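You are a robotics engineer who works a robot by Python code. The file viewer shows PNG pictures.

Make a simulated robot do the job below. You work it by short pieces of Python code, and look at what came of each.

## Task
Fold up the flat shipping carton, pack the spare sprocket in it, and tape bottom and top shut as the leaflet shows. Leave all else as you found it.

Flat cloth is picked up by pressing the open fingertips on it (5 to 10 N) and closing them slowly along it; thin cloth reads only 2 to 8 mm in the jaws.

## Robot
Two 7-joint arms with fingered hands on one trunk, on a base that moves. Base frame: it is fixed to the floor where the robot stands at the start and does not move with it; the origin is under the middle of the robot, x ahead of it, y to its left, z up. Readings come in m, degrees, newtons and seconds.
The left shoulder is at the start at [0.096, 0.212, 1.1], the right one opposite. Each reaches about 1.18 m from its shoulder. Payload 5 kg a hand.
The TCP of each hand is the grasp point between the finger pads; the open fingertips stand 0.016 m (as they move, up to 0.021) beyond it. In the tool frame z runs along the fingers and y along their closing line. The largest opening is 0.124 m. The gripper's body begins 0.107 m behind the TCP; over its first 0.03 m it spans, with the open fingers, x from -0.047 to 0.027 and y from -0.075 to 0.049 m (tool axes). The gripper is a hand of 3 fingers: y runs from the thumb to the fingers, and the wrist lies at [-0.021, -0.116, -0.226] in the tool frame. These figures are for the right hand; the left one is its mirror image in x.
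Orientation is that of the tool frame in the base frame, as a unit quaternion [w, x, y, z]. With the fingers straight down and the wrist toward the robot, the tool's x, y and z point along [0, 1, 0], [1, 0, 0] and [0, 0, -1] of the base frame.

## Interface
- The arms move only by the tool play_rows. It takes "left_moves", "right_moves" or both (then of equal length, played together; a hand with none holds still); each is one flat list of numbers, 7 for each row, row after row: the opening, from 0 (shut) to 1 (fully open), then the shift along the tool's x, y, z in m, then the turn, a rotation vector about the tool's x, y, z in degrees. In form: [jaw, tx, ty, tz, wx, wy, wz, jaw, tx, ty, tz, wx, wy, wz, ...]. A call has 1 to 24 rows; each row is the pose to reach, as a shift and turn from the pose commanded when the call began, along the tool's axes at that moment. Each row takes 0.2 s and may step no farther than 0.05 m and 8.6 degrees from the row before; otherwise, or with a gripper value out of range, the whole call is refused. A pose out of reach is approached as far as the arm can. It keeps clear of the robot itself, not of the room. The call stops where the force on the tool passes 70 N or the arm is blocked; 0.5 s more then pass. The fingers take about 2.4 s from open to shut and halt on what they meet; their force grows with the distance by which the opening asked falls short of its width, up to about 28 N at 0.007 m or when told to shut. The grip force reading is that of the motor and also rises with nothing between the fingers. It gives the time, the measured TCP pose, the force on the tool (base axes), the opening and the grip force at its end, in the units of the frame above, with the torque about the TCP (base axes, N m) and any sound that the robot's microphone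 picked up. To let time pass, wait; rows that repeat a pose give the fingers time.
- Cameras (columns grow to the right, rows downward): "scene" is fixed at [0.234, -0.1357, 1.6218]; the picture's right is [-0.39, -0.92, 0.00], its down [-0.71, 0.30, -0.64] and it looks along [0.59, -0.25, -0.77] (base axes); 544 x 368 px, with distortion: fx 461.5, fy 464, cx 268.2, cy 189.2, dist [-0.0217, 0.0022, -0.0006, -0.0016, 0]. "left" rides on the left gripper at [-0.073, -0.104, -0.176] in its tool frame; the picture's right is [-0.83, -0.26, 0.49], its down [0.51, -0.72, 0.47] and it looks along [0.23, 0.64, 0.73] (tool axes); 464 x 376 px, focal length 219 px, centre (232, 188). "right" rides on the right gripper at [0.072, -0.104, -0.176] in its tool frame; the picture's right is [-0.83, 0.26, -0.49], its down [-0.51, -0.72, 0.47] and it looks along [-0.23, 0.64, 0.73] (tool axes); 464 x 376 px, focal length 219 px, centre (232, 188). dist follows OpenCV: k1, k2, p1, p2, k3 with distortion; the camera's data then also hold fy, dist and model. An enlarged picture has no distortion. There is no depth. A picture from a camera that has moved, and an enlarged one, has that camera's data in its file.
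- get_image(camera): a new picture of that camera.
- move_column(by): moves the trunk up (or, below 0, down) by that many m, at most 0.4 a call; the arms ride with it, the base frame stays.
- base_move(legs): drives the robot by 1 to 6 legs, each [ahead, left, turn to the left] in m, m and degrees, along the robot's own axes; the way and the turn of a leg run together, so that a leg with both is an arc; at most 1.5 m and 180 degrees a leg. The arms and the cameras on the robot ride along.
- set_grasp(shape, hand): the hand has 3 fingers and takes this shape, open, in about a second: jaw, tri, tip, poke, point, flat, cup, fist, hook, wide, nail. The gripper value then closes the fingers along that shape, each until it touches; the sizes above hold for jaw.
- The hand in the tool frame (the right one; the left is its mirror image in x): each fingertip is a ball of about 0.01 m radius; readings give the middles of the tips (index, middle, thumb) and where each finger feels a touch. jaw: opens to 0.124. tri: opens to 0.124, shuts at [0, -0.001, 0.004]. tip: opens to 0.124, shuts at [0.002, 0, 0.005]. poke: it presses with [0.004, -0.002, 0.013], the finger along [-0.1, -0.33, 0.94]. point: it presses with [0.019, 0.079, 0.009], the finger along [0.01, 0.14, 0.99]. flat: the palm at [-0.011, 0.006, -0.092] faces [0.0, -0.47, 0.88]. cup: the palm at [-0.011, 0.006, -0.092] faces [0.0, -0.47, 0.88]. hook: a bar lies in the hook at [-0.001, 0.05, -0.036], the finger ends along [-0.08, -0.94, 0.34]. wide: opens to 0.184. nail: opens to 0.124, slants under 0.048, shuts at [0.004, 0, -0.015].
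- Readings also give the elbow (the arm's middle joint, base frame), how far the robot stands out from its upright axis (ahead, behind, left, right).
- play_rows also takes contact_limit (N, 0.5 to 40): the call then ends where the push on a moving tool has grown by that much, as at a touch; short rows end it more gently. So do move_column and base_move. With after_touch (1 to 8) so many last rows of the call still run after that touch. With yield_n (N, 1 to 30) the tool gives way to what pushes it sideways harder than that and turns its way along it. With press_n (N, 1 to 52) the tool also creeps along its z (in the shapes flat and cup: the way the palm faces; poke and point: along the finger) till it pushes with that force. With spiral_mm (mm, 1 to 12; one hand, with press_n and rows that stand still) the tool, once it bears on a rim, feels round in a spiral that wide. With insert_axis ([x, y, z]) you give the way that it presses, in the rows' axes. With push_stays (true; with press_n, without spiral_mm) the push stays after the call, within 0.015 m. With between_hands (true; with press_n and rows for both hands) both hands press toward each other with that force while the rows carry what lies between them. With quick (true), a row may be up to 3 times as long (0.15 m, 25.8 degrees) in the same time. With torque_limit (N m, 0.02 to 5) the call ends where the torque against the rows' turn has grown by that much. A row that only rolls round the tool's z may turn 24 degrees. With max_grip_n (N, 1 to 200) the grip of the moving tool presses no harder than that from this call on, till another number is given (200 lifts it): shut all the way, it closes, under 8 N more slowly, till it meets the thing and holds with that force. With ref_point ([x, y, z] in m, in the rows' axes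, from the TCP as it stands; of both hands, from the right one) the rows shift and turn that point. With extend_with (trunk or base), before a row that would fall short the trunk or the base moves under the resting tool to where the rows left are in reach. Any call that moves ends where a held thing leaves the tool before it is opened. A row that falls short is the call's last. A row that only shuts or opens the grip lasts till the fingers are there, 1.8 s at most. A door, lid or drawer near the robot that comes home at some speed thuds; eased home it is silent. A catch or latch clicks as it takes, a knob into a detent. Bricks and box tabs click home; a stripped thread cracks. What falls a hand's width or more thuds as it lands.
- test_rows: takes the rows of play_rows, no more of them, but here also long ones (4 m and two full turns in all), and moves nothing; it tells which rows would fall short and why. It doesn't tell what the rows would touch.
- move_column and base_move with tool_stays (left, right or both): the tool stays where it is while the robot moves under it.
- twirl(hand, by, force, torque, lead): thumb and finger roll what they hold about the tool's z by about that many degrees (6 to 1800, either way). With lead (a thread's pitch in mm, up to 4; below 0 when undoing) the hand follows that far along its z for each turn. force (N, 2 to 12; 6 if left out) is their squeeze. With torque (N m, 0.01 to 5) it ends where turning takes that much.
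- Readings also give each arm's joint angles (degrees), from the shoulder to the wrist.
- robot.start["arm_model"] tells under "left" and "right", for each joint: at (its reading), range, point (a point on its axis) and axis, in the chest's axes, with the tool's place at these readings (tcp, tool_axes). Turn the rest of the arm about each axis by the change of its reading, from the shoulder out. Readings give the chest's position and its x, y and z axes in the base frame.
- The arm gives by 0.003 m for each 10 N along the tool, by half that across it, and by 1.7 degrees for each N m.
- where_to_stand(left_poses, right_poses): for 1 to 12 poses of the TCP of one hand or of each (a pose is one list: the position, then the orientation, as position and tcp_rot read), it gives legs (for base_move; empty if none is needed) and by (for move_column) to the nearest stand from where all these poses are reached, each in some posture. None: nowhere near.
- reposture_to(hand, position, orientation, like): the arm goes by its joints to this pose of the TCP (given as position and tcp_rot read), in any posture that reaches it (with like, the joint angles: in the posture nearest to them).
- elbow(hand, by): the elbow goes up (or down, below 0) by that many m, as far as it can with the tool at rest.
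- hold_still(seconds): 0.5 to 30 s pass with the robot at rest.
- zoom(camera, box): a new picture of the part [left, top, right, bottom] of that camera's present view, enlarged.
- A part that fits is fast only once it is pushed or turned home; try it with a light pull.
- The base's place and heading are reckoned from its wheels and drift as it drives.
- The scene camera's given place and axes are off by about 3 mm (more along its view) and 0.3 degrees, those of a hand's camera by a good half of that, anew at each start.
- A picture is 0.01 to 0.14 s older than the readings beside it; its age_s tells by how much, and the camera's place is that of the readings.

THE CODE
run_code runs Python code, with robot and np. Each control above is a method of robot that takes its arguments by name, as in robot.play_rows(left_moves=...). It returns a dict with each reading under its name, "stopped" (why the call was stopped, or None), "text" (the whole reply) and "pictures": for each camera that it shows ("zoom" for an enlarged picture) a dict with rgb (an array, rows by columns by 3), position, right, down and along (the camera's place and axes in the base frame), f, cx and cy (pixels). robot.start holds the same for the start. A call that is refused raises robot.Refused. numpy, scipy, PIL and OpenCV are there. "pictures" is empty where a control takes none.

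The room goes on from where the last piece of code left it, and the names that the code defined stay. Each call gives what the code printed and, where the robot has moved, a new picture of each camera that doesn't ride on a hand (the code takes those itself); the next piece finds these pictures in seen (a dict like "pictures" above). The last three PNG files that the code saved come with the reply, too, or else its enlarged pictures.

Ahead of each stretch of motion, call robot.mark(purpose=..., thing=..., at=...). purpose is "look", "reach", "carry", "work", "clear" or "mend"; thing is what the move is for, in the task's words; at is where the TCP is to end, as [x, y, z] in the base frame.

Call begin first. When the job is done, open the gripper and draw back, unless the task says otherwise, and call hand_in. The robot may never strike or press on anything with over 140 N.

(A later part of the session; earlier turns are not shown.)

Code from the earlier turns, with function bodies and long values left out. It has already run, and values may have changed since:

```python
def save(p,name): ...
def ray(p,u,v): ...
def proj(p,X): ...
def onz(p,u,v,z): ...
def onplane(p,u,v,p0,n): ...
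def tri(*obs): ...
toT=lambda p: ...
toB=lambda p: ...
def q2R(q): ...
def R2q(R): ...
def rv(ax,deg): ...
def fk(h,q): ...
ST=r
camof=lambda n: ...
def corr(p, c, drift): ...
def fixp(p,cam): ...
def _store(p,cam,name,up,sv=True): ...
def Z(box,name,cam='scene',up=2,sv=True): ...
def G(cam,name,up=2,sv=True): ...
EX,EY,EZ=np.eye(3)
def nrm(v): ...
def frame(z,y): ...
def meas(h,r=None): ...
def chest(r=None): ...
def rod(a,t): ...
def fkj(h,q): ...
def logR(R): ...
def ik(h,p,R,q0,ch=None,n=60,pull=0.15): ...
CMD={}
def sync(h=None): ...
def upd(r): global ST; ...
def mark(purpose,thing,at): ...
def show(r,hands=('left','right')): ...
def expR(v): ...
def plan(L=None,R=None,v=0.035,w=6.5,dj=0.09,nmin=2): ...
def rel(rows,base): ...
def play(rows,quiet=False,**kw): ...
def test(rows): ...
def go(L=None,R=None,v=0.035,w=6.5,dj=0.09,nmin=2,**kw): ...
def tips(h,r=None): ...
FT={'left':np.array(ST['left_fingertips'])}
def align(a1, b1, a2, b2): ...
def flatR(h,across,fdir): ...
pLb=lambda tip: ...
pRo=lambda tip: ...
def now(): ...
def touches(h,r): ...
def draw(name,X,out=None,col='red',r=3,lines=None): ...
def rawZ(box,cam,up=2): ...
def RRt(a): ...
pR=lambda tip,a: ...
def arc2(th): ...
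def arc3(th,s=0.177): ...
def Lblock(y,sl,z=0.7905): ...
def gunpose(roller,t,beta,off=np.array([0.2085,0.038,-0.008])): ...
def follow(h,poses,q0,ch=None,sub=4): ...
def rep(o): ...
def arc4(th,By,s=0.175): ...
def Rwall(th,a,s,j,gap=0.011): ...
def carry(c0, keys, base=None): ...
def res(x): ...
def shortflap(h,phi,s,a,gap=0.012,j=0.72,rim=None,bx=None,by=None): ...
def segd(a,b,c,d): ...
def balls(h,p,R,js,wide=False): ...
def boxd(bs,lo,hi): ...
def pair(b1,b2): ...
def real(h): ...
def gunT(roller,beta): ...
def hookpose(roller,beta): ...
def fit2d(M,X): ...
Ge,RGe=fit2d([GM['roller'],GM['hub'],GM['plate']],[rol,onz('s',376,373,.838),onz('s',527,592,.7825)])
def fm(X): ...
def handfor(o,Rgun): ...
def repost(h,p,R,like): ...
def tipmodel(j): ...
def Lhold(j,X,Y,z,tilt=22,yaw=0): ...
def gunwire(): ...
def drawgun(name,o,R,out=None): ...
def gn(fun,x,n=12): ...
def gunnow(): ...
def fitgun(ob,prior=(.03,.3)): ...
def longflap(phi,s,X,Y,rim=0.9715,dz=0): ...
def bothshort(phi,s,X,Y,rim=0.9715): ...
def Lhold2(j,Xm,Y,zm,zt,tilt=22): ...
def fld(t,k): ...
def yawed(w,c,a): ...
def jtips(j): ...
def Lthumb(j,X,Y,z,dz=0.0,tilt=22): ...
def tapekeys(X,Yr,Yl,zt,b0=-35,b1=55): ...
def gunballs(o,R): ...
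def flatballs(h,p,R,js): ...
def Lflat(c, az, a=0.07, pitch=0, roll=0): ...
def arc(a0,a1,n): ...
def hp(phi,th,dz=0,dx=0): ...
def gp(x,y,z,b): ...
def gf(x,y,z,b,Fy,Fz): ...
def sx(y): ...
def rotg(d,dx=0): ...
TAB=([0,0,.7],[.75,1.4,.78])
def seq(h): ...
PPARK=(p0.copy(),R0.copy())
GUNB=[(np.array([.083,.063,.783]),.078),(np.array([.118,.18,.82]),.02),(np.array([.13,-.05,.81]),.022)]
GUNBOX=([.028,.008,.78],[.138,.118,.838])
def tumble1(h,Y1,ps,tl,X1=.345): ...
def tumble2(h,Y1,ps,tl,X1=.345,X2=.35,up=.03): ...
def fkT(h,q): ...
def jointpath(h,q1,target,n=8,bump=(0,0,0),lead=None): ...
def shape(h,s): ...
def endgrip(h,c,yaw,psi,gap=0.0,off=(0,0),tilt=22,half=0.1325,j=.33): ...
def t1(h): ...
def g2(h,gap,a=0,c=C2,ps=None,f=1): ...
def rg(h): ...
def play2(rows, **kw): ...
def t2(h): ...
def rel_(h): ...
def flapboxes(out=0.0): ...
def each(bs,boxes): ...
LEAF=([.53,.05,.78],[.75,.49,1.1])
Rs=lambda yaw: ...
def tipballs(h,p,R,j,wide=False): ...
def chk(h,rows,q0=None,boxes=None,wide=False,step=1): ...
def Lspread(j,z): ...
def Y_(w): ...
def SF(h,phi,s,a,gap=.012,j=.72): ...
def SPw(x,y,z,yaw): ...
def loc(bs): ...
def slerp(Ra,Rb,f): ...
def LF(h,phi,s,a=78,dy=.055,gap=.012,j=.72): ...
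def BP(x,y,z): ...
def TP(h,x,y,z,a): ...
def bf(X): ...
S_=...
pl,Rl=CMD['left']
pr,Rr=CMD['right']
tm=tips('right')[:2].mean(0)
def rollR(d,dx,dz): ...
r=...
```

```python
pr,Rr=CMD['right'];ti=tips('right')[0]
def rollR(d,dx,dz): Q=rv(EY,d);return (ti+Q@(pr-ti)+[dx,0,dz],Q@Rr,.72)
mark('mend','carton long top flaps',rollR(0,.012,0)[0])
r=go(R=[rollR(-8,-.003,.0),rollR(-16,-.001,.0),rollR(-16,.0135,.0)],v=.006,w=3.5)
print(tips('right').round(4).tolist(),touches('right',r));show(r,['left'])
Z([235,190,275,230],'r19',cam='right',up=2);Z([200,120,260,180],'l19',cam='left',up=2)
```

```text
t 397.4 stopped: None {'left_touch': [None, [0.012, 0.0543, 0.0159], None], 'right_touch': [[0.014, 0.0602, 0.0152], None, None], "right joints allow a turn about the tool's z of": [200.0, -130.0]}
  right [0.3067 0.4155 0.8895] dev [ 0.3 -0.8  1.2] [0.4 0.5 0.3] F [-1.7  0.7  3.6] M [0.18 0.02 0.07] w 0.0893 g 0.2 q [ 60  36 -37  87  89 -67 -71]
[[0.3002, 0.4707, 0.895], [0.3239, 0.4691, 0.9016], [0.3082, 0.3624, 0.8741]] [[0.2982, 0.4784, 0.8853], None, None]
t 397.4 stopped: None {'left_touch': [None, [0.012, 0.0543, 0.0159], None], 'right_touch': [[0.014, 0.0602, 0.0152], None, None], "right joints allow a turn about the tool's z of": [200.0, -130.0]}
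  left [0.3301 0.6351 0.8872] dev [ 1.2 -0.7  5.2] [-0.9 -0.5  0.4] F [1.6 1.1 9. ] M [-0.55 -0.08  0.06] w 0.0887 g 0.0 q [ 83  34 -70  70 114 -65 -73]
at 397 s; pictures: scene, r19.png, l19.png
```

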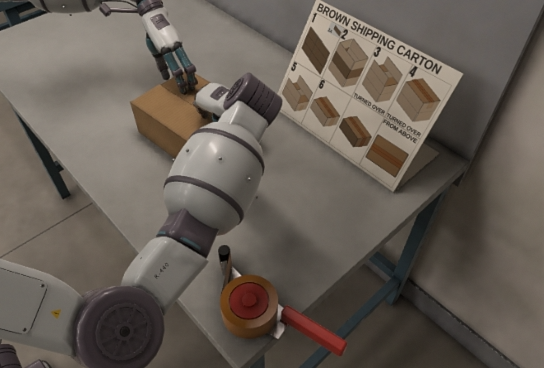

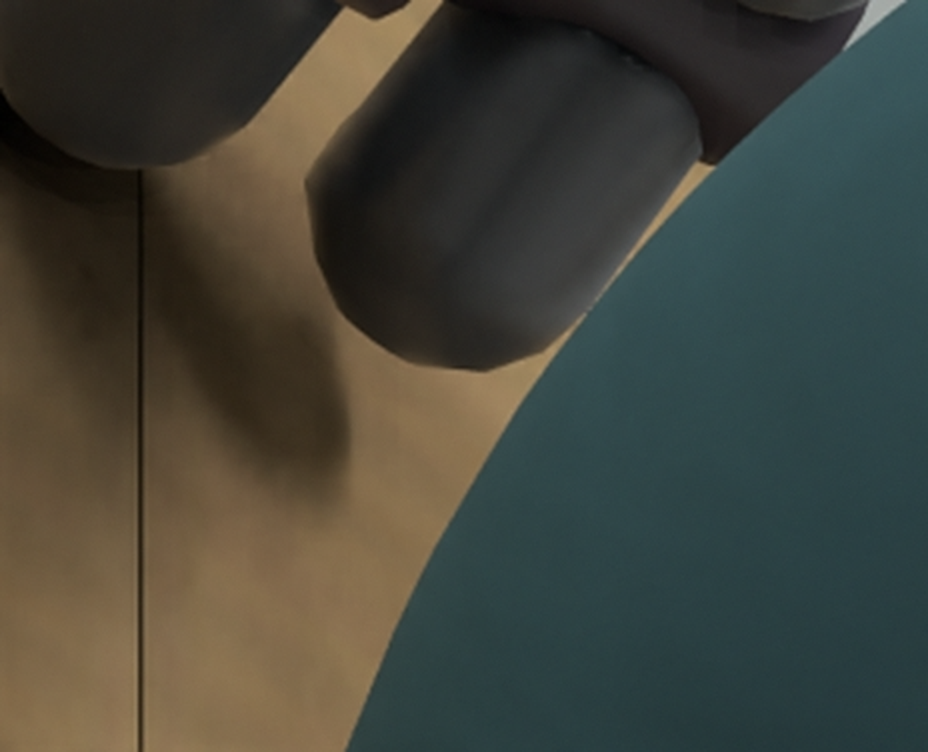

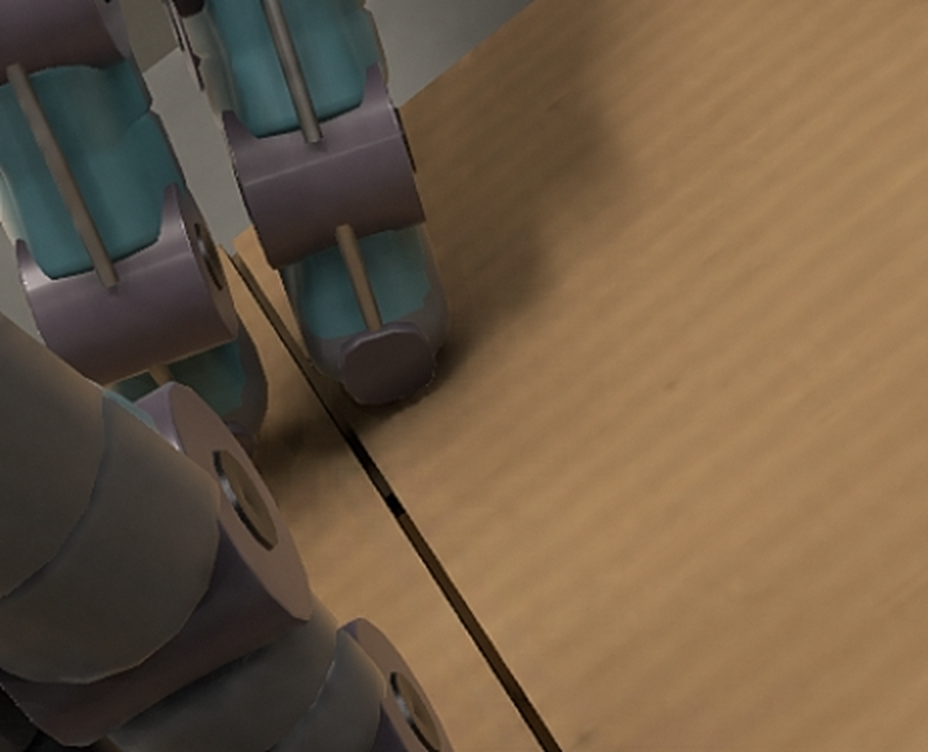

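```python
mark('work','carton long top flaps',rollR(1,.0125,-.003)[0])
r=go(R=[rollR(1,.0125,-.003)],v=.006,w=4.5)
print(tips('right').round(4).tolist(),touches('right',r));show(r,['left'])
G('left','l20');G('right','r20');Z([115,55,245,185],'s20',up=2)
```

```text
t 398.9 stopped: None {'left_touch': [None, [0.012, 0.0541, 0.0161], None], 'right_touch': [[0.0133, 0.0565, 0.0146], [-0.022, 0.0547, 0.0161], None], "right joints allow a turn about the tool's z of": [150.0, -120.0]}
  right [0.3046 0.4178 0.8888] dev [1.3 1.6 5.8] [ 0.9 -0.2 -0. ] F [3.  0.5 8.3] M [ 0.49 -0.13 -0.14] w 0.0886 g 0.1 q [ 66  33 -39  76  94 -78 -64]
[[0.3009, 0.471, 0.8952], [0.3246, 0.4714, 0.896], [0.3015, 0.3649, 0.8732]] [[0.2959, 0.477, 0.8875], [0.3309, 0.4728, 0.8845], None]
t 398.9 stopped: None {'left_touch': [None, [0.012, 0.0541, 0.0161], None], 'right_touch': [[0.0133, 0.0565, 0.0146], [-0.022, 0.0547, 0.0161], None], "right joints allow a turn about the tool's z of": [150.0, -120.0]}
  left [0.3302 0.6349 0.8872] dev [ 1.4 -0.9  5.2] [-1.  -0.4  0.4] F [2.7 1.1 9.6] M [-0.55 -0.11  0.12] w 0.0886 g 0.1 q [ 83  34 -70  70 114 -64 -73]
at 399 s; pictures: scene, l20.png, r20.png, s20.png
```

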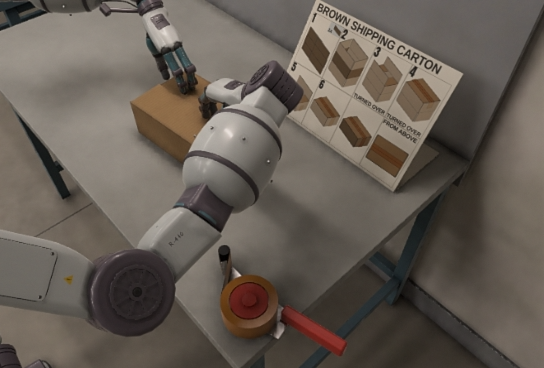

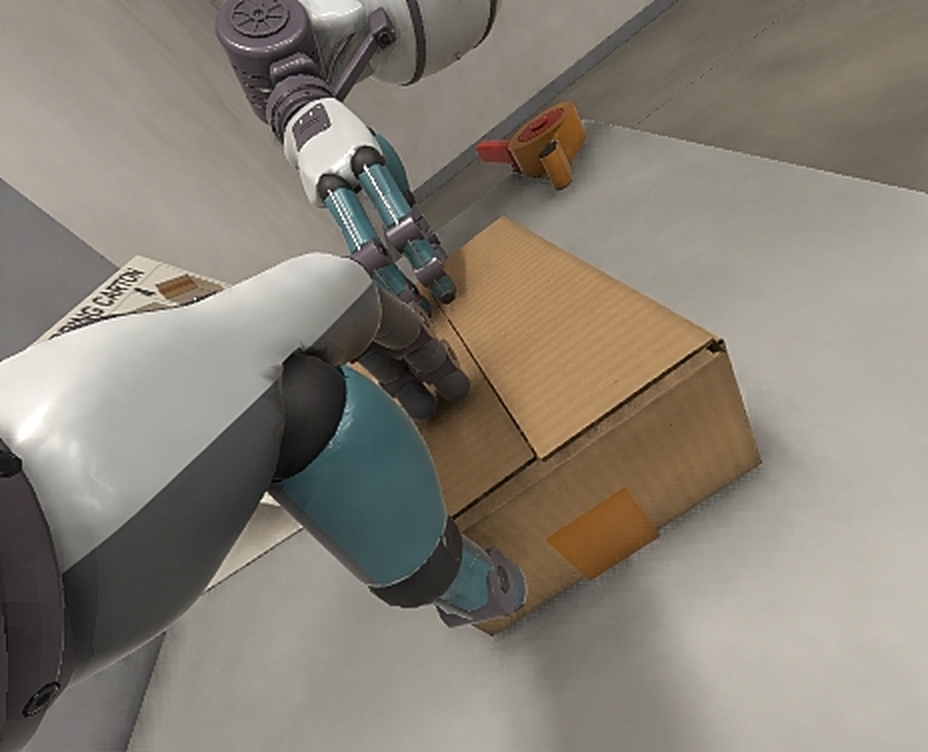

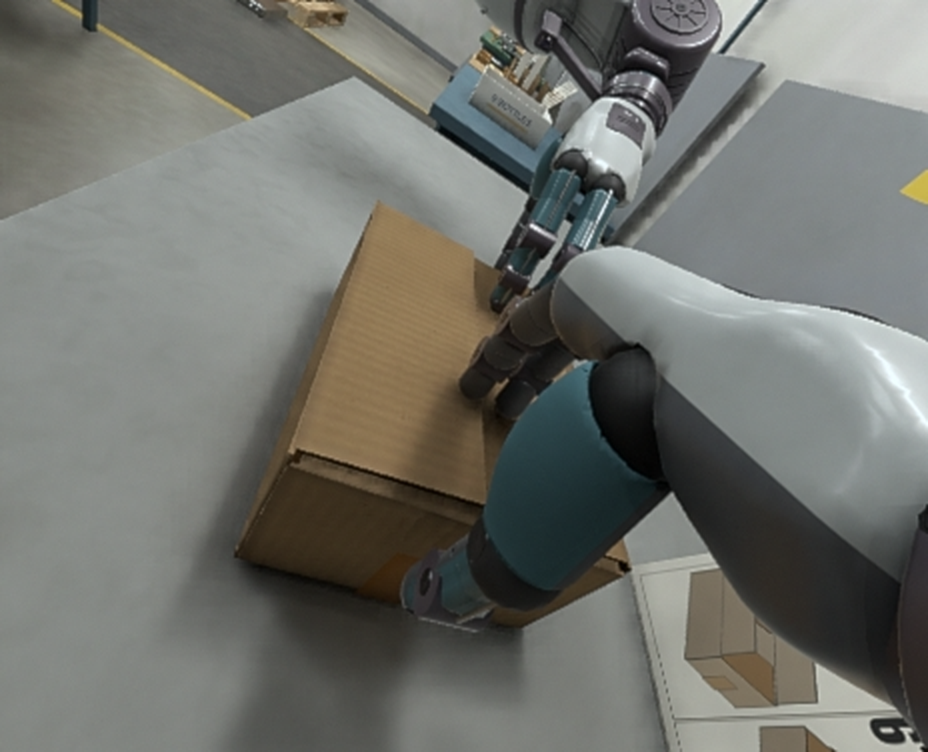

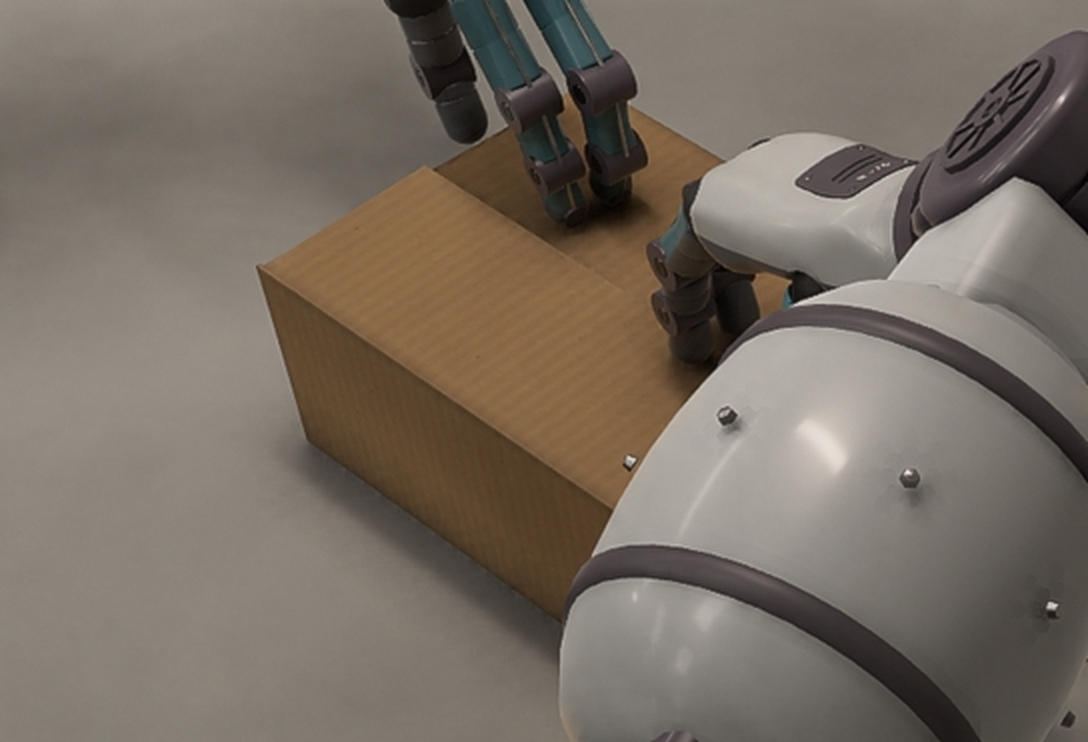

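```python
nl=tri(('l20',723,340),('r20',380,201),('s20',258,266));nr=tri(('l20',502,216),('r20',296,449));sl_=tri(('l20',542,459),('r20',472,251),('s20',426,165));print(nl,nr,sl_)
bt=[onz('l20',762,462,.782),onz('l20',493,635,.782),onz('r20',235,555,.782),onz('r20',518,626,.782)];print(np.round(bt,4),np.mean(bt,0))
print('farR',onz('r20',626,563,.884),'seamR',onz('r20',486,503,.885))
print('yaw',np.degrees(np.arctan2(-(nl[0]-nr[0])[0],(nl[0]-nr[0])[1])),np.degrees(np.arctan2(-(bt[0]+bt[1]-bt[2]-bt[3])[0],(bt[0]+bt[1]-bt[2]-bt[3])[1])))
```

```text
(array([0.2035, 0.6499, 0.8841]), array([0.0011, 0.0013, 0.0022])) (array([0.2315, 0.3921, 0.8848]), array([0.0002, 0.0002])) (array([0.2937, 0.6557, 0.887 ]), array([0.001 , 0.0006, 0.0008]))
[[0.2039 0.6483 0.782 ]
 [0.3877 0.6613 0.782 ]
 [0.2294 0.3895 0.782 ]
 [0.4131 0.4019 0.782 ]] [0.3085 0.5253 0.782 ]
farR [0.4117 0.4045 0.884 ] seamR [0.3213 0.4041 0.885 ]
yaw 6.18862769807354 5.607230613361482
at 399 s; pictures: none, as the robot has not moved
```

```python
CX,CY,CA,ZT=0.3085,0.527,5.9,0.885
hold=Lflat(BP(.041,.04,ZT),-40+CA,0,0,0);pl,Rl=CMD['left']
hov=(hold[0]+[0,0.012,.125],hold[1],.62)
wl=[(pl+[0,0,.03],Rl,.48),(pl+[-.025,-.005,.058],slerp(Rl,hold[1],.35),.52),(hov[0]+[.02,.003,.008],slerp(Rl,hold[1],.8),.58),hov]
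rows=plan(L=wl,v=.03,w=7);print(hold[0],hov[0],len(rows['left']))
BOXC=([CX-.105,CY-.142,.78],[CX+.105,CY+.142,.886])
o2,b2=chk('left',rows['left'],step=2,wide=True,boxes=dict(box=BOXC,tab=TAB));br=real('right');print([round(float(pair(b,br)),3) for b in b2])
o=follow('left',[hov[:2],hold],o2[-1][0])[-1];bl=flatballs('left',*hold,o[3]);print(o[0].round(0),o[1],pair(bl,br+tipballs('right',*meas('right'),.72)),boxd(bl,*TAB))
r=test(plan(L=wl+[(*hold,.62)],v=.03,w=7))
```

```text
[0.2648 0.6263 0.8128] [0.2648 0.6383 0.9378] 12
[0.329 0.636 0.891] [ 77.  31. -57.  71. 104. -72. -70.] e0.000 m42 elb1.08 box 0 tab 84
[0.324 0.635 0.925] [ 75.  34. -54.  78. 101. -67. -61.] e0.000 m47 elb1.08 box 17 tab 117
[0.305 0.631 0.94 ] [ 70.  40. -51.  91.  93. -55. -44.] e0.000 m53 elb1.07 box 24 tab 127
[0.295 0.635 0.944] [ 65.  44. -50. 100.  79. -44. -26.] e0.000 m43 elb1.06 box 25 tab 127
[0.286 0.641 0.946] [ 59.  46. -47. 108.  57. -39.  -1.] e0.000 m35 elb1.04 box 22 tab 125
[0.268 0.639 0.939] [ 49.  43. -41. 115.  34. -42.  20.] e0.000 m29 elb1.00 box 8 tab 114
[0.265 0.638 0.938] [ 48.  42. -40. 116.  31. -43.  22.] e0.000 m28 elb0.99 box 6 tab 112
[0.1, 0.094, 0.09, 0.098, 0.111, 0.115, 0.115]
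[ 42.  38. -43. 106.  23. -31.  21.] 4.440892098500626e-16 0.0661002078396358 0.0894764445795663
test 16 rows: every row is in reach
left fingertips at the last pose, as now bent (base frame): [[1.18, -0.286, 0.833], [1.202, -0.292, 0.833], [1.212, -0.194, 0.784]]
at 399 s; pictures: scene
```

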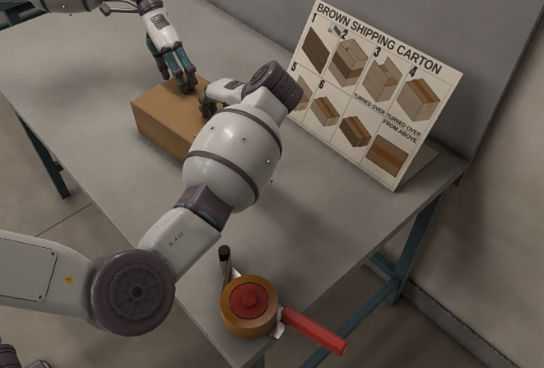

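```python
hov=(hold[0]+[0,0.012,.14],hold[1],.62)
wl=[(pl+[0,0,.03],Rl,.48),(pl+[-.025,-.005,.062],slerp(Rl,hold[1],.35),.52),(hov[0]+[.02,.003,.006],slerp(Rl,hold[1],.8),.58),hov]
mark('reach','carton long top flaps, to hold them down',hold[0])
r=go(L=wl,v=.03,w=7);show(r,['right'])
if r['stopped'] is None:
    r=shape('left','flat');sync('left')
    r=go(L=[(hold[0]+[0,.002,.04],hold[1],1.),(hold[0]+[0,0,.008],hold[1],1.)],v=.03)
    print([bf(t) for t in tips('left')],touches('left',r))
G('left','l21');G('right','r21');Z([115,55,245,185],'s21',up=2)
```

```text
t 402.4 stopped: None {'right_touch': [[0.0087, 0.0596, 0.0141], [-0.0221, 0.0533, 0.0165], None], "left joints allow a turn about the tool's z of": [30.0, -140.0]}
  left [0.2652 0.6375 0.9529] dev [ 0.4 -0.8  0.1] [ 0.   0.1 -0.1] F [ 0.8 -0.1 -0.4] M [0.   0.   0.01] w 0.1131 g 0.0 q [ 63  50 -58 117  25 -38  40]
t 402.4 stopped: None {'right_touch': [[0.0087, 0.0596, 0.0141], [-0.0221, 0.0533, 0.0165], None], "left joints allow a turn about the tool's z of": [30.0, -140.0]}
  right [0.3046 0.4184 0.8892] dev [1.2 2.1 6.2] [ 1.  -0.4  0.2] F [-0.1  0.3  9.4] M [ 0.55 -0.12 -0.01] w 0.0888 g 0.1 q [ 66  33 -39  76  94 -78 -64]
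t 405.0 stopped: None {'right_touch': [[0.0103, 0.0587, 0.0147], [-0.0217, 0.0542, 0.0161], None], "left joints allow a turn about the tool's z of": [290.0, -160.0]}
  left [0.2652 0.6264 0.8194] dev [ 0.4  0.1 -1.4] [-0.1 -0.4 -0. ] F [ 0.4 -0.3  0.4] M [-0.04 -0.01  0.01] w 0.0002 g 0.0 q [ 52  45 -58 107  12 -28  42]
[array([0.0254, 0.0342, 0.8968]), array([0.0566, 0.0484, 0.902 ]), array([-0.0398,  0.0418,  0.9035])] []
at 405 s; pictures: scene, l21.png, r21.png, s21.png
```

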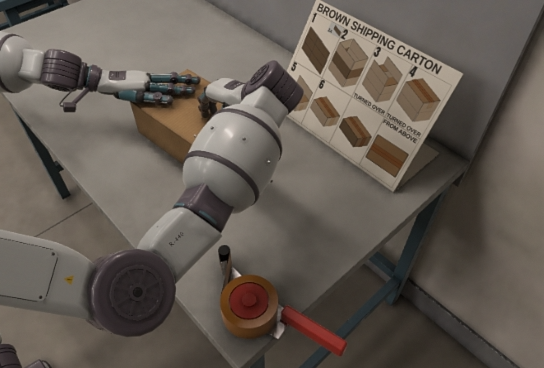

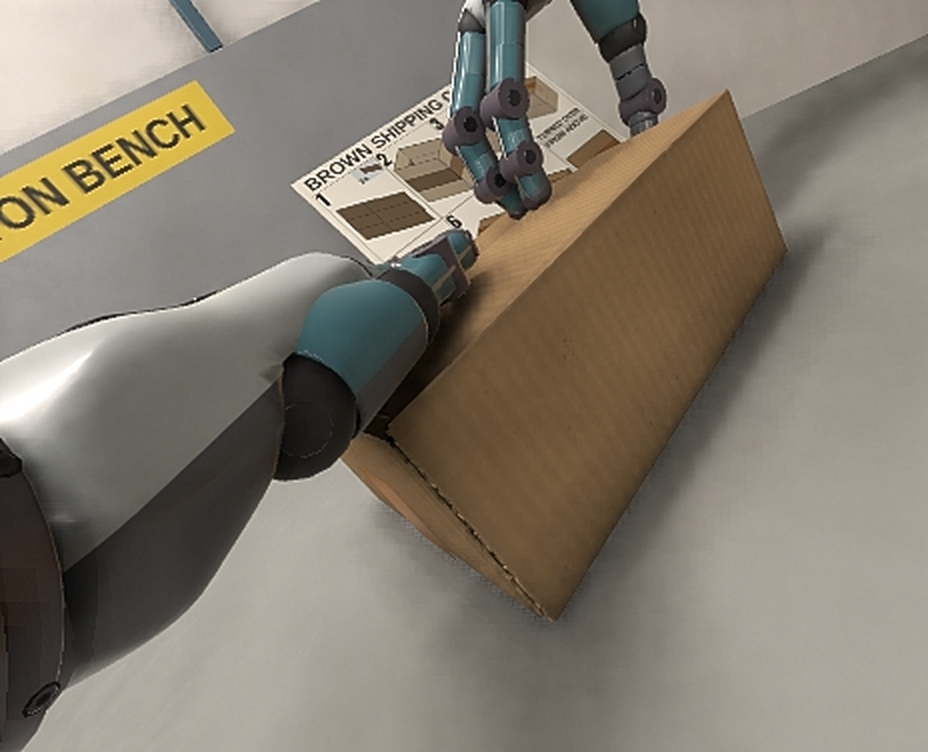

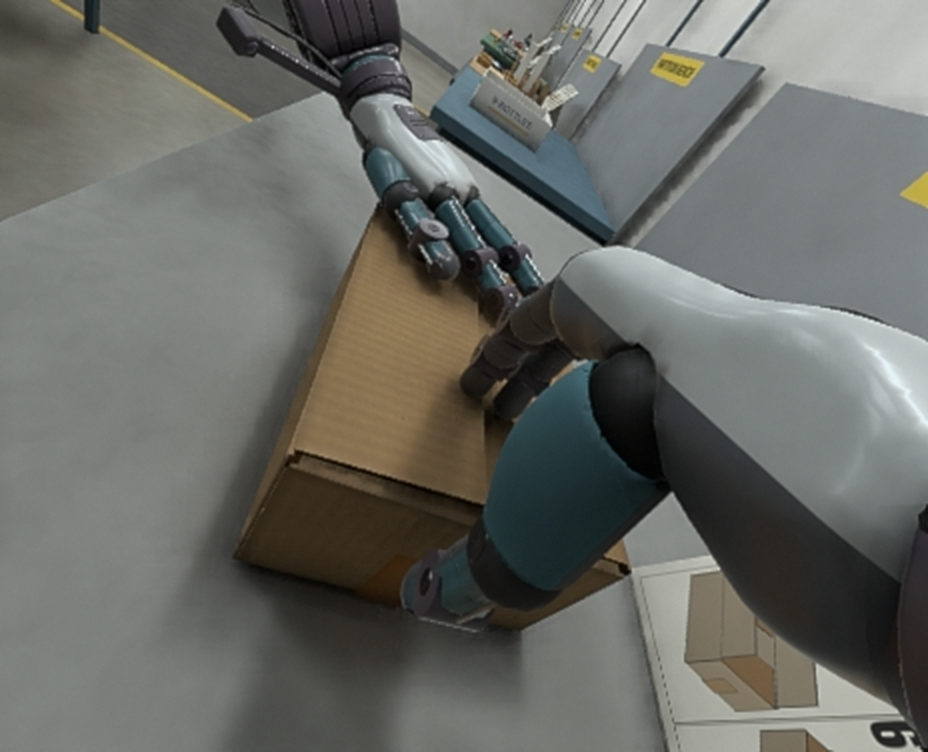

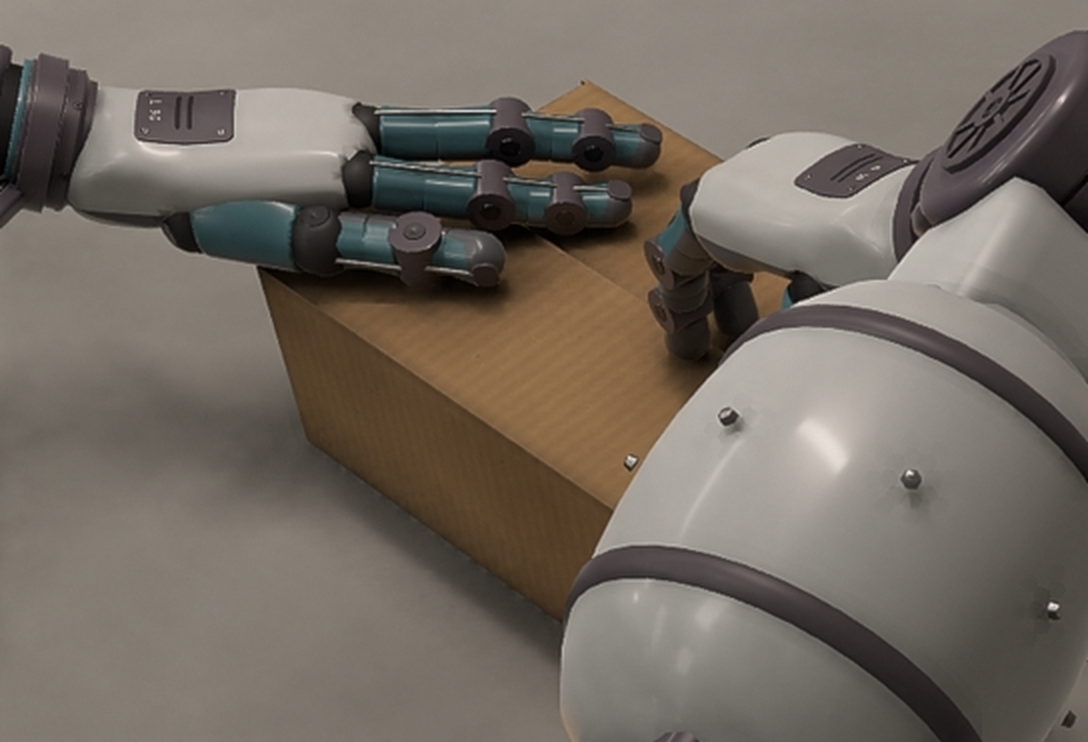

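```python
mark('work','carton long top flaps, held down',hold[0])
r=go(L=[(hold[0]+[0,0,-.008],hold[1],1.)],v=.005,contact_limit=14);show(r,['right'])
print([bf(t) for t in tips('left')],[None if t is None else bf(t) for t in touches('left',r)])
Z([200,110,300,210],'r21',cam='right',up=2)
```

```text
t 406.7 stopped: stopped in row 5 (left hand): the force on the tool changed by as much as was asked; the commanded pose now lies on the row's line, as far along as the tool got {'left_touch': [None, None, [-0.0297, 0.0054, -0.0778]], 'right_touch': [[0.0073, 0.0541, 0.015], [-0.019, 0.0541, 0.0158], None], "left joints allow a turn about the tool's z of": [290.0, -170.0], 'stopped in row 5 (left hand)': "the force on the tool changed by as much as was asked; the commanded pose now lies on the row's line, as far along as the tool got"}
  left [0.2657 0.6268 0.815 ] dev [0. 0. 0.] [0. 0. 0.] F [0.4 0.3 4.2] M [0.01 0.14 0.04] w 0.0002 g 0.0 q [ 52  44 -58 106  12 -28  42]
t 406.7 stopped: stopped in row 5 (left hand): the force on the tool changed by as much as was asked; the commanded pose now lies on the row's line, as far along as the tool got {'left_touch': [None, None, [-0.0297, 0.0054, -0.0778]], 'right_touch': [[0.0073, 0.0541, 0.015], [-0.019, 0.0541, 0.0158], None], "left joints allow a turn about the tool's z of": [290.0, -170.0], 'stopped in row 5 (left hand)': "the force on the tool changed by as much as was asked; the commanded pose now lies on the row's line, as far along as the tool got"}
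  right [0.3047 0.4168 0.8893] dev [1.3 0.5 6.3] [ 1.4 -0.6  0. ] F [0.8 0.  3.2] M [ 0.2  -0.08  0.04] w 0.0891 g 0.1 q [ 66  33 -39  76  94 -78 -64]
[array([0.0259, 0.0321, 0.8958]), array([0.0576, 0.0489, 0.8971]), array([-0.0398,  0.0436,  0.8991])] [None, None, array([-0.076 ,  0.1016,  0.8862])]
at 407 s; pictures: scene, r21.png
```

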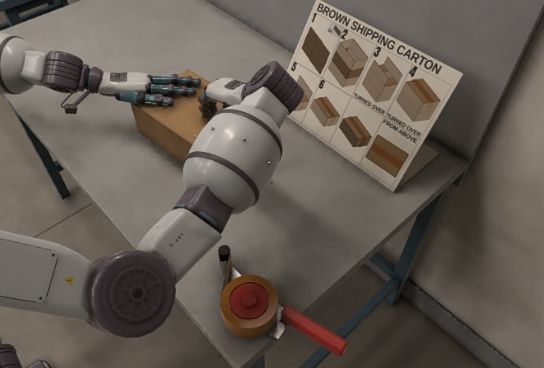

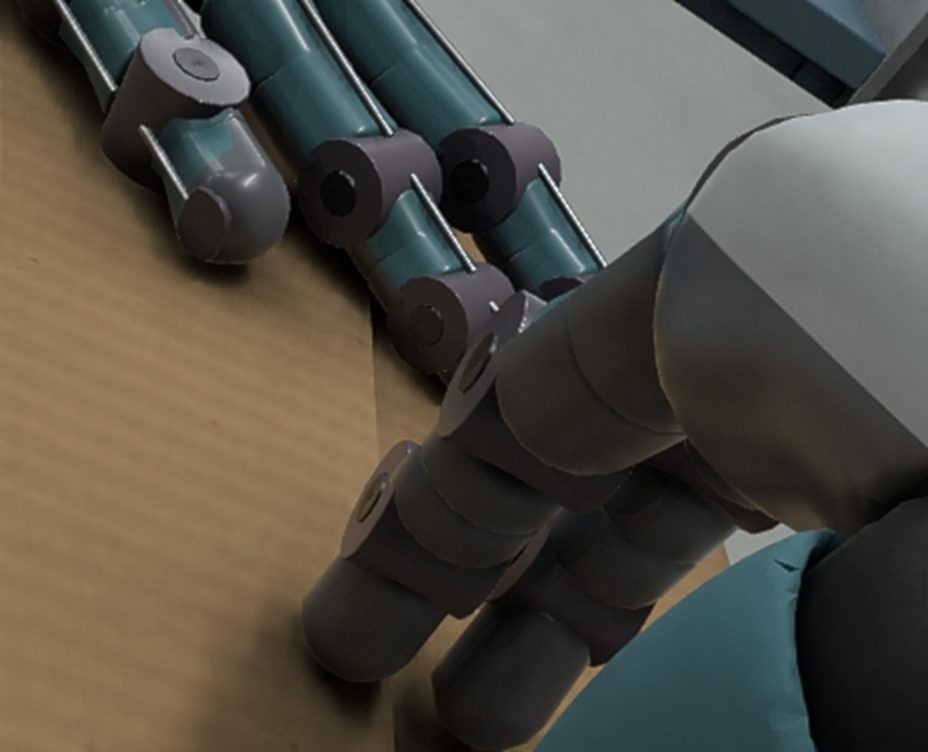

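```python
pl,Rl=CMD['left'];tt=tips('left')[2];fd=rv(EZ,-40+CA)@EX;ld=rv(EZ,-40+CA)@EY
Q=expR(np.radians(5)*ld+np.radians(3)*fd)
wl=(tt+Q@(pl-tt)+[0,0,-.007],Q@Rl,1.)
print(((FT['left']@wl[1].T+wl[0])-(FT['left']@Rl.T+pl)).round(4))
r=go(L=[wl],v=.004,w=2);show(r,['right'])
print([bf(t) for t in tips('left')],[None if t is None else bf(t) for t in touches('left',r)])
Z([200,110,300,210],'r21',cam='right',up=2)
```

```text
[[-0.0001  0.0003 -0.0102]
 [-0.0001  0.0002 -0.0098]
 [ 0.     -0.0001 -0.0071]]
t 408.2 stopped: None {'left_touch': [[-0.0171, 0.1173, -0.0259], [0.0133, 0.1294, -0.0189], [-0.051, 0.0674, -0.0514]], 'right_touch': [None, [-0.0207, 0.0548, 0.0158], None], "left joints allow a turn about the tool's z of": [30.0, -160.0]}
  left [0.2636 0.6334 0.8144] dev [ 1.5 -0.9  0.4] [-0.3 -0.8  0. ] F [-0.  -0.4  7.7] M [-0.43 -0.17 -0.04] w 0.0002 g 0.2 q [ 55  45 -61 107  15 -33  39]
t 408.2 stopped: None {'left_touch': [[-0.0171, 0.1173, -0.0259], [0.0133, 0.1294, -0.0189], [-0.051, 0.0674, -0.0514]], 'right_touch': [None, [-0.0207, 0.0548, 0.0158], None], "left joints allow a turn about the tool's z of": [30.0, -160.0]}
  right [0.3059 0.4167 0.8905] dev [2.6 0.5 7.5] [ 1.1 -0.5  0. ] F [ 0.1 -0.   1.8] M [ 0.12 -0.05  0.02] w 0.0899 g 0.2 q [ 66  33 -39  76  94 -78 -64]
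[array([0.0273, 0.0328, 0.894 ]), array([0.0578, 0.048 , 0.8927]), array([-0.039 ,  0.0431,  0.8942])] [array([0.0269, 0.0324, 0.8849]), array([0.0571, 0.0468, 0.885 ]), array([-0.0379,  0.0423,  0.8861])]
at 408 s; pictures: scene, r21.png
```

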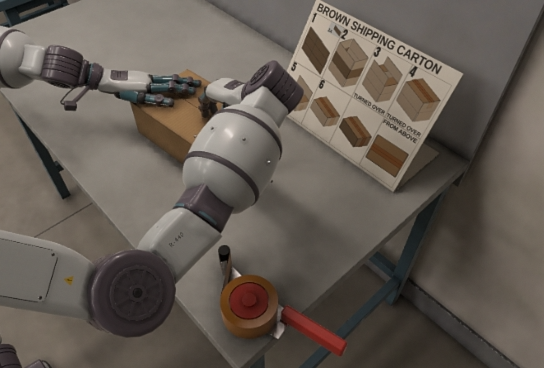

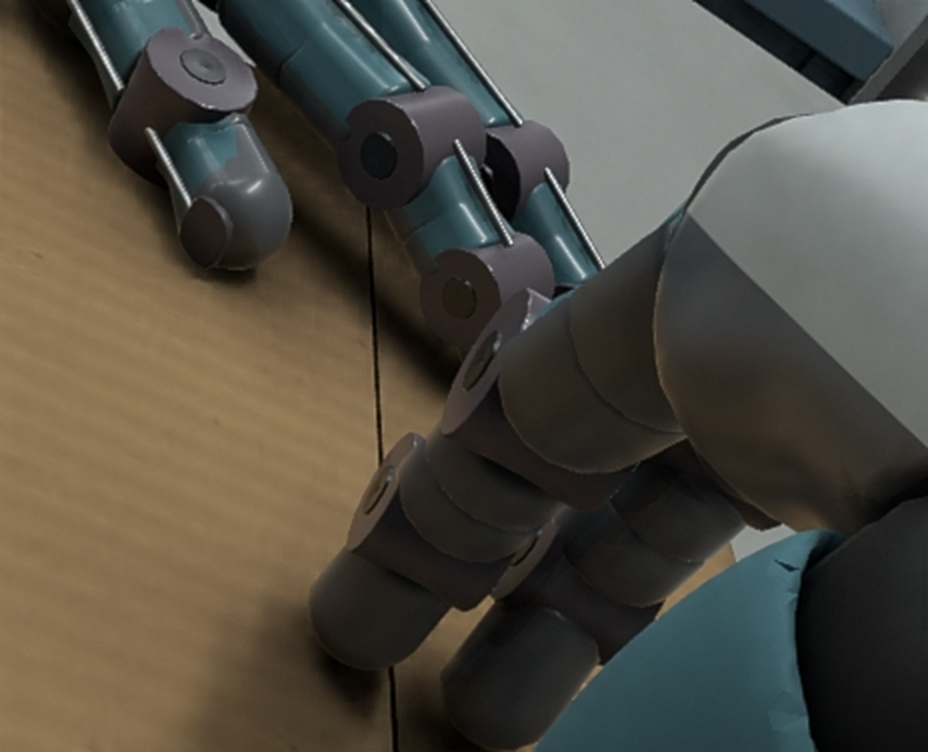

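```python
sync('right');p0,R0=PPARK;wv=RGe[:,1]
top=(p0-.09*wv+[0,-.012,.145],R0);qT=ik('right',*top,[30,22,42,107,36,-110,165],pull=0)[0];print(top[0],qT)
jp=jointpath('right',qT,top,10)
print([w_[0].round(3).tolist() for w_ in jp])
pr,Rr=CMD['right']
PR=[(.303,.405,.935),(.297,.365,.972),(.285,.31,.99),(.268,.25,.995),(.245,.185,.992),(.218,.12,.985),(.19,.06,.975),(.16,.005,.96),(.132,-.045,.94),top[0]]
wR=[(np.array(p),w_[1],j) for p,w_,j in zip(PR,jp,np.linspace(.72,1,10))]
wR=[(pr+[0,0,.018],Rr,.72)]+wR
rowsG=plan(R=wR,v=.045,w=8.2);print(len(rowsG['right']))
o1,b1=chk('right',rowsG['right'],step=3,boxes=dict(box=BOXC,tab=TAB,gun=GUNBOX,leaf=LEAF))
c_,C_=chest();bl=flatballs('left',*meas('left'),fkj('left',ST['left_joint angles'])[2]@C_.T+c_);print([round(float(pair(b,bl)),3) for b in b1],[round(float(pair(b,GUNB[1:])),3) for b in b1]);r=test(rowsG)
```

```text
[ 0.1131 -0.0821  0.915 ] [  30.1076   22.0029   41.6129  106.4926   35.7888 -109.7678  164.9298]
[[0.292, 0.406, 0.912], [0.282, 0.389, 0.932], [0.277, 0.367, 0.951], [0.277, 0.335, 0.965], [0.278, 0.292, 0.974], [0.277, 0.235, 0.975], [0.267, 0.165, 0.968], [0.24, 0.084, 0.955], [0.189, -0.002, 0.936], [0.113, -0.082, 0.915]]
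35
[0.306 0.417 0.903] [ 71.  37. -49.  77. 101. -72. -64.] e0.000 m42 elb1.07 box 9 tab 97 gun 171 leaf 148
[0.303 0.405 0.934] [ 73.  39. -50.  78. 102. -71. -42.] e0.000 m43 elb1.09 box 34 tab 131 gun 189 leaf 150
[0.296 0.362 0.973] [ 74.  44. -49.  80. 103. -70. -18.] e0.000 m44 elb1.11 box 67 tab 173 gun 212 leaf 150
[0.284 0.305 0.991] [ 72.  51. -47.  82. 104. -69.   4.] e0.000 m45 elb1.12 box 92 tab 178 gun 223 leaf 153
[0.267 0.246 0.995] [ 67.  58. -44.  85. 105. -66.  25.] e0.000 m48 elb1.14 box 140 tab 169 gun 213 leaf 174
[0.245 0.185 0.992] [ 60.  66. -41.  89. 106. -63.  45.] e0.000 m52 elb1.15 box 201 tab 154 gun 181 leaf 213
[0.221 0.127 0.986] [ 51.  73. -37.  92. 108. -57.  66.] e0.000 m51 elb1.19 box 265 tab 138 gun 132 leaf 251
[0.197 0.074 0.978] [ 41.  82. -33.  96. 111. -49.  87.] e0.000 m47 elb1.23 box 306 tab 123 gun 91 leaf 290
[0.172 0.026 0.967] [ 35.  91. -35. 100. 116. -39. 108.] e0.000 m43 elb1.30 box 349 tab 108 gun 55 leaf 338
[ 0.148 -0.017  0.952] [ 32.  97. -40. 103. 116. -31. 133.] e0.000 m39 elb1.35 box 396 tab 95 gun 42 leaf 356
[ 0.127 -0.054  0.935] [ 17. 104. -33. 106. 116. -23. 160.] e0.000 m12 elb1.40 box 423 tab 86 gun 44 leaf 375
[ 0.114 -0.08   0.917] [ -5. 118. -25. 107. 145.  -9. 162.] e0.000 m9 elb1.48 box 435 tab 78 gun 47 leaf 398
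[ 0.113 -0.082  0.915] [ -6. 119. -25. 107. 148.  -9. 162.] e0.000 m10 elb1.48 box 436 tab 77 gun 47 leaf 400
[0.07, 0.092, 0.148, 0.214, 0.283, 0.293, 0.293, 0.293, 0.293, 0.293, 0.293, 0.293, 0.293] [0.163, 0.185, 0.217, 0.201, 0.191, 0.18, 0.154, 0.125, 0.081, 0.045, 0.031, 0.029, 0.028]
test 35 rows: right hand would fall short: row 17, 18, 19, 20, 21, 22, 23 (row 17: joint 7 at its end (1 is at the shoulder); short by 0.007 m and 65.0 degrees; another posture of the arm reaches the last pose; with extend_with the robot looks for a place from which the rows are in reach)
right fingertips at the last pose, as now bent (base frame): [[0.482, -0.31, 0.863], [0.505, -0.306, 0.869], [0.479, -0.363, 0.959]]
at 408 s; pictures: scene
```

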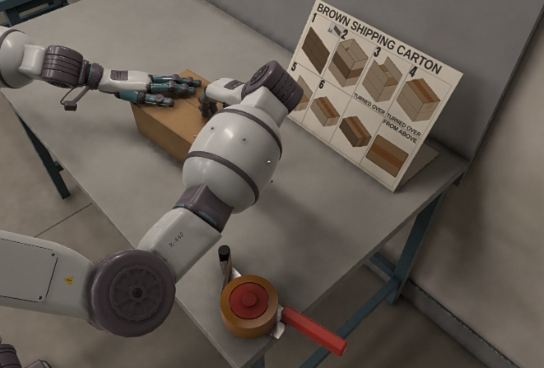

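```python
lift=(np.array([.30,.385,.975]),slerp(Rr,jp[0][1],.8),.72)
qa=follow('right',[meas('right'),lift[:2]],ST['right_joint angles'])[-1][0];qa=ik('right',lift[0],lift[1],ST['right_joint angles'],pull=0)[0]
top2=(top[0]+[-.003,-.005,.025],R0);qT=ik('right',*top2,qT,pull=0)[0];print(qa.round(0),qT.round(0))
for f in np.linspace(0,1,11):
    p_,R_,js=fkT('right',qa+(qT-qa)*f);b=balls('right',p_,R_,js)+tipballs('right',p_,R_,.72)
    print(p_.round(3),[int(1000*boxd(b,*B)) for B in(BOXC,TAB,GUNBOX,LEAF)],int(1000*pair(b,GUNB[1:])),int(1000*pair(b,bl)))
```

```text
[ 69.  37. -37.  80.  96. -81. -43.] [  31.   23.   42.  107.   37. -112.  166.]
[0.3   0.385 0.975] [79, 170, 189, 161] 198 128
[0.288 0.377 0.992] [88, 192, 177, 164] 195 146
[0.281 0.363 1.007] [94, 200, 169, 159] 191 169
[0.279 0.342 1.019] [101, 192, 164, 158] 189 199
[0.28  0.311 1.027] [119, 186, 159, 166] 188 239
[0.281 0.268 1.029] [152, 185, 151, 185] 190 289
[0.279 0.213 1.024] [197, 181, 148, 203] 196 293
[0.266 0.145 1.011] [252, 164, 150, 232] 174 293
[0.237 0.068 0.991] [312, 145, 118, 272] 137 293
[ 0.185 -0.012  0.966] [375, 124, 71, 316] 82 293
[ 0.11  -0.087  0.94 ] [444, 117, 75, 410] 59 293
at 408 s; pictures: none, as the robot has not moved
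```

```python
pl,Rl=CMD['left']
mark('reach','tape gun',p0)
r=go(L=[(pl+[0,0,-.0025],Rl,1.),(pl+[0,0,-.0025],Rl,1.)],R=[(pr+[0,0,.025],Rr,.72),lift],v=.035,w=7)
print([bf(t) for t in tips('left')],[None if t is None else bf(t) for t in touches('left',r)])
if r['stopped'] is None:
    r=repost('right',*top2,qT)
    r=shape('right','hook');sync('right');show(r)
G('right','r22');Z([190,220,370,368],'s22',up=2);Z([115,55,245,185],'s23',up=2)
```

```text
t 410.4 stopped: None {'left_touch': [[-0.016, 0.1166, -0.0238], [0.0151, 0.1278, -0.0178], [-0.0508, 0.0649, -0.0505]], "left joints allow a turn about the tool's z of": [30.0, -160.0], "right joints allow a turn about the tool's z of": [210.0, -120.0]}
  left [0.2644 0.6322 0.8137] dev [ 2.2 -2.1  2.2] [-0.8 -1.5 -0.1] F [ 1.7 -3.6 11.7] M [-0.52 -0.45 -0.1 ] w 0.1192 g 0.1 q [ 55  45 -60 107  14 -32  39]
  right [0.3015 0.3854 0.9735] dev [ 1.5  0.4 -1.5] [-0.3  0.2  0.1] F [0.3 0.3 0.4] M [ 0.02  0.02 -0.02] w 0.0898 g 0.0 q [ 69  36 -36  80  95 -81 -43]
[array([0.0264, 0.0331, 0.8908]), array([0.0564, 0.0478, 0.8915]), array([-0.0402,  0.0424,  0.8923])] [array([0.0275, 0.0324, 0.8835]), array([0.0571, 0.048 , 0.8844]), array([-0.0395,  0.0433,  0.8841])]
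t 417.6 stopped: None {'left_touch': [[-0.016, 0.1151, -0.0237], [0.0151, 0.1285, -0.0159], [-0.0439, 0.0664, -0.0498]]}
  right [ 0.1097 -0.087   0.9393] dev [0. 0. 0.] [0. 0. 0.] F [ 0.3 -1.   0.8] M [-0.01  0.03  0.02] w 0.0891 g 0.0 q [105  -2 105 108 -58 -94  82]
t 419.2 stopped: None {'left_touch': [[-0.0166, 0.1151, -0.0224], [0.0141, 0.1265, -0.0174], [-0.0446, 0.0663, -0.0502]]}
  left [0.2626 0.6344 0.8149] dev [0.4 0.1 3.4] [-1.  -1.7 -0.1] F [-1.6 -0.2 12.4] M [-0.72 -0.62 -0.17] w 0.0 g 0.0 q [ 55  45 -60 107  14 -32  39]
  right [ 0.1099 -0.0868  0.9393] dev [0. 0. 0.] [0. 0. 0.] F [ 0.4 -0.3  0.8] M [-0.02  0.02  0.  ] w 0.04 g 0.1 q [105  -2 105 108 -58 -94  82]
at 419 s; pictures: scene, r22.png, s22.png, s23.png
```

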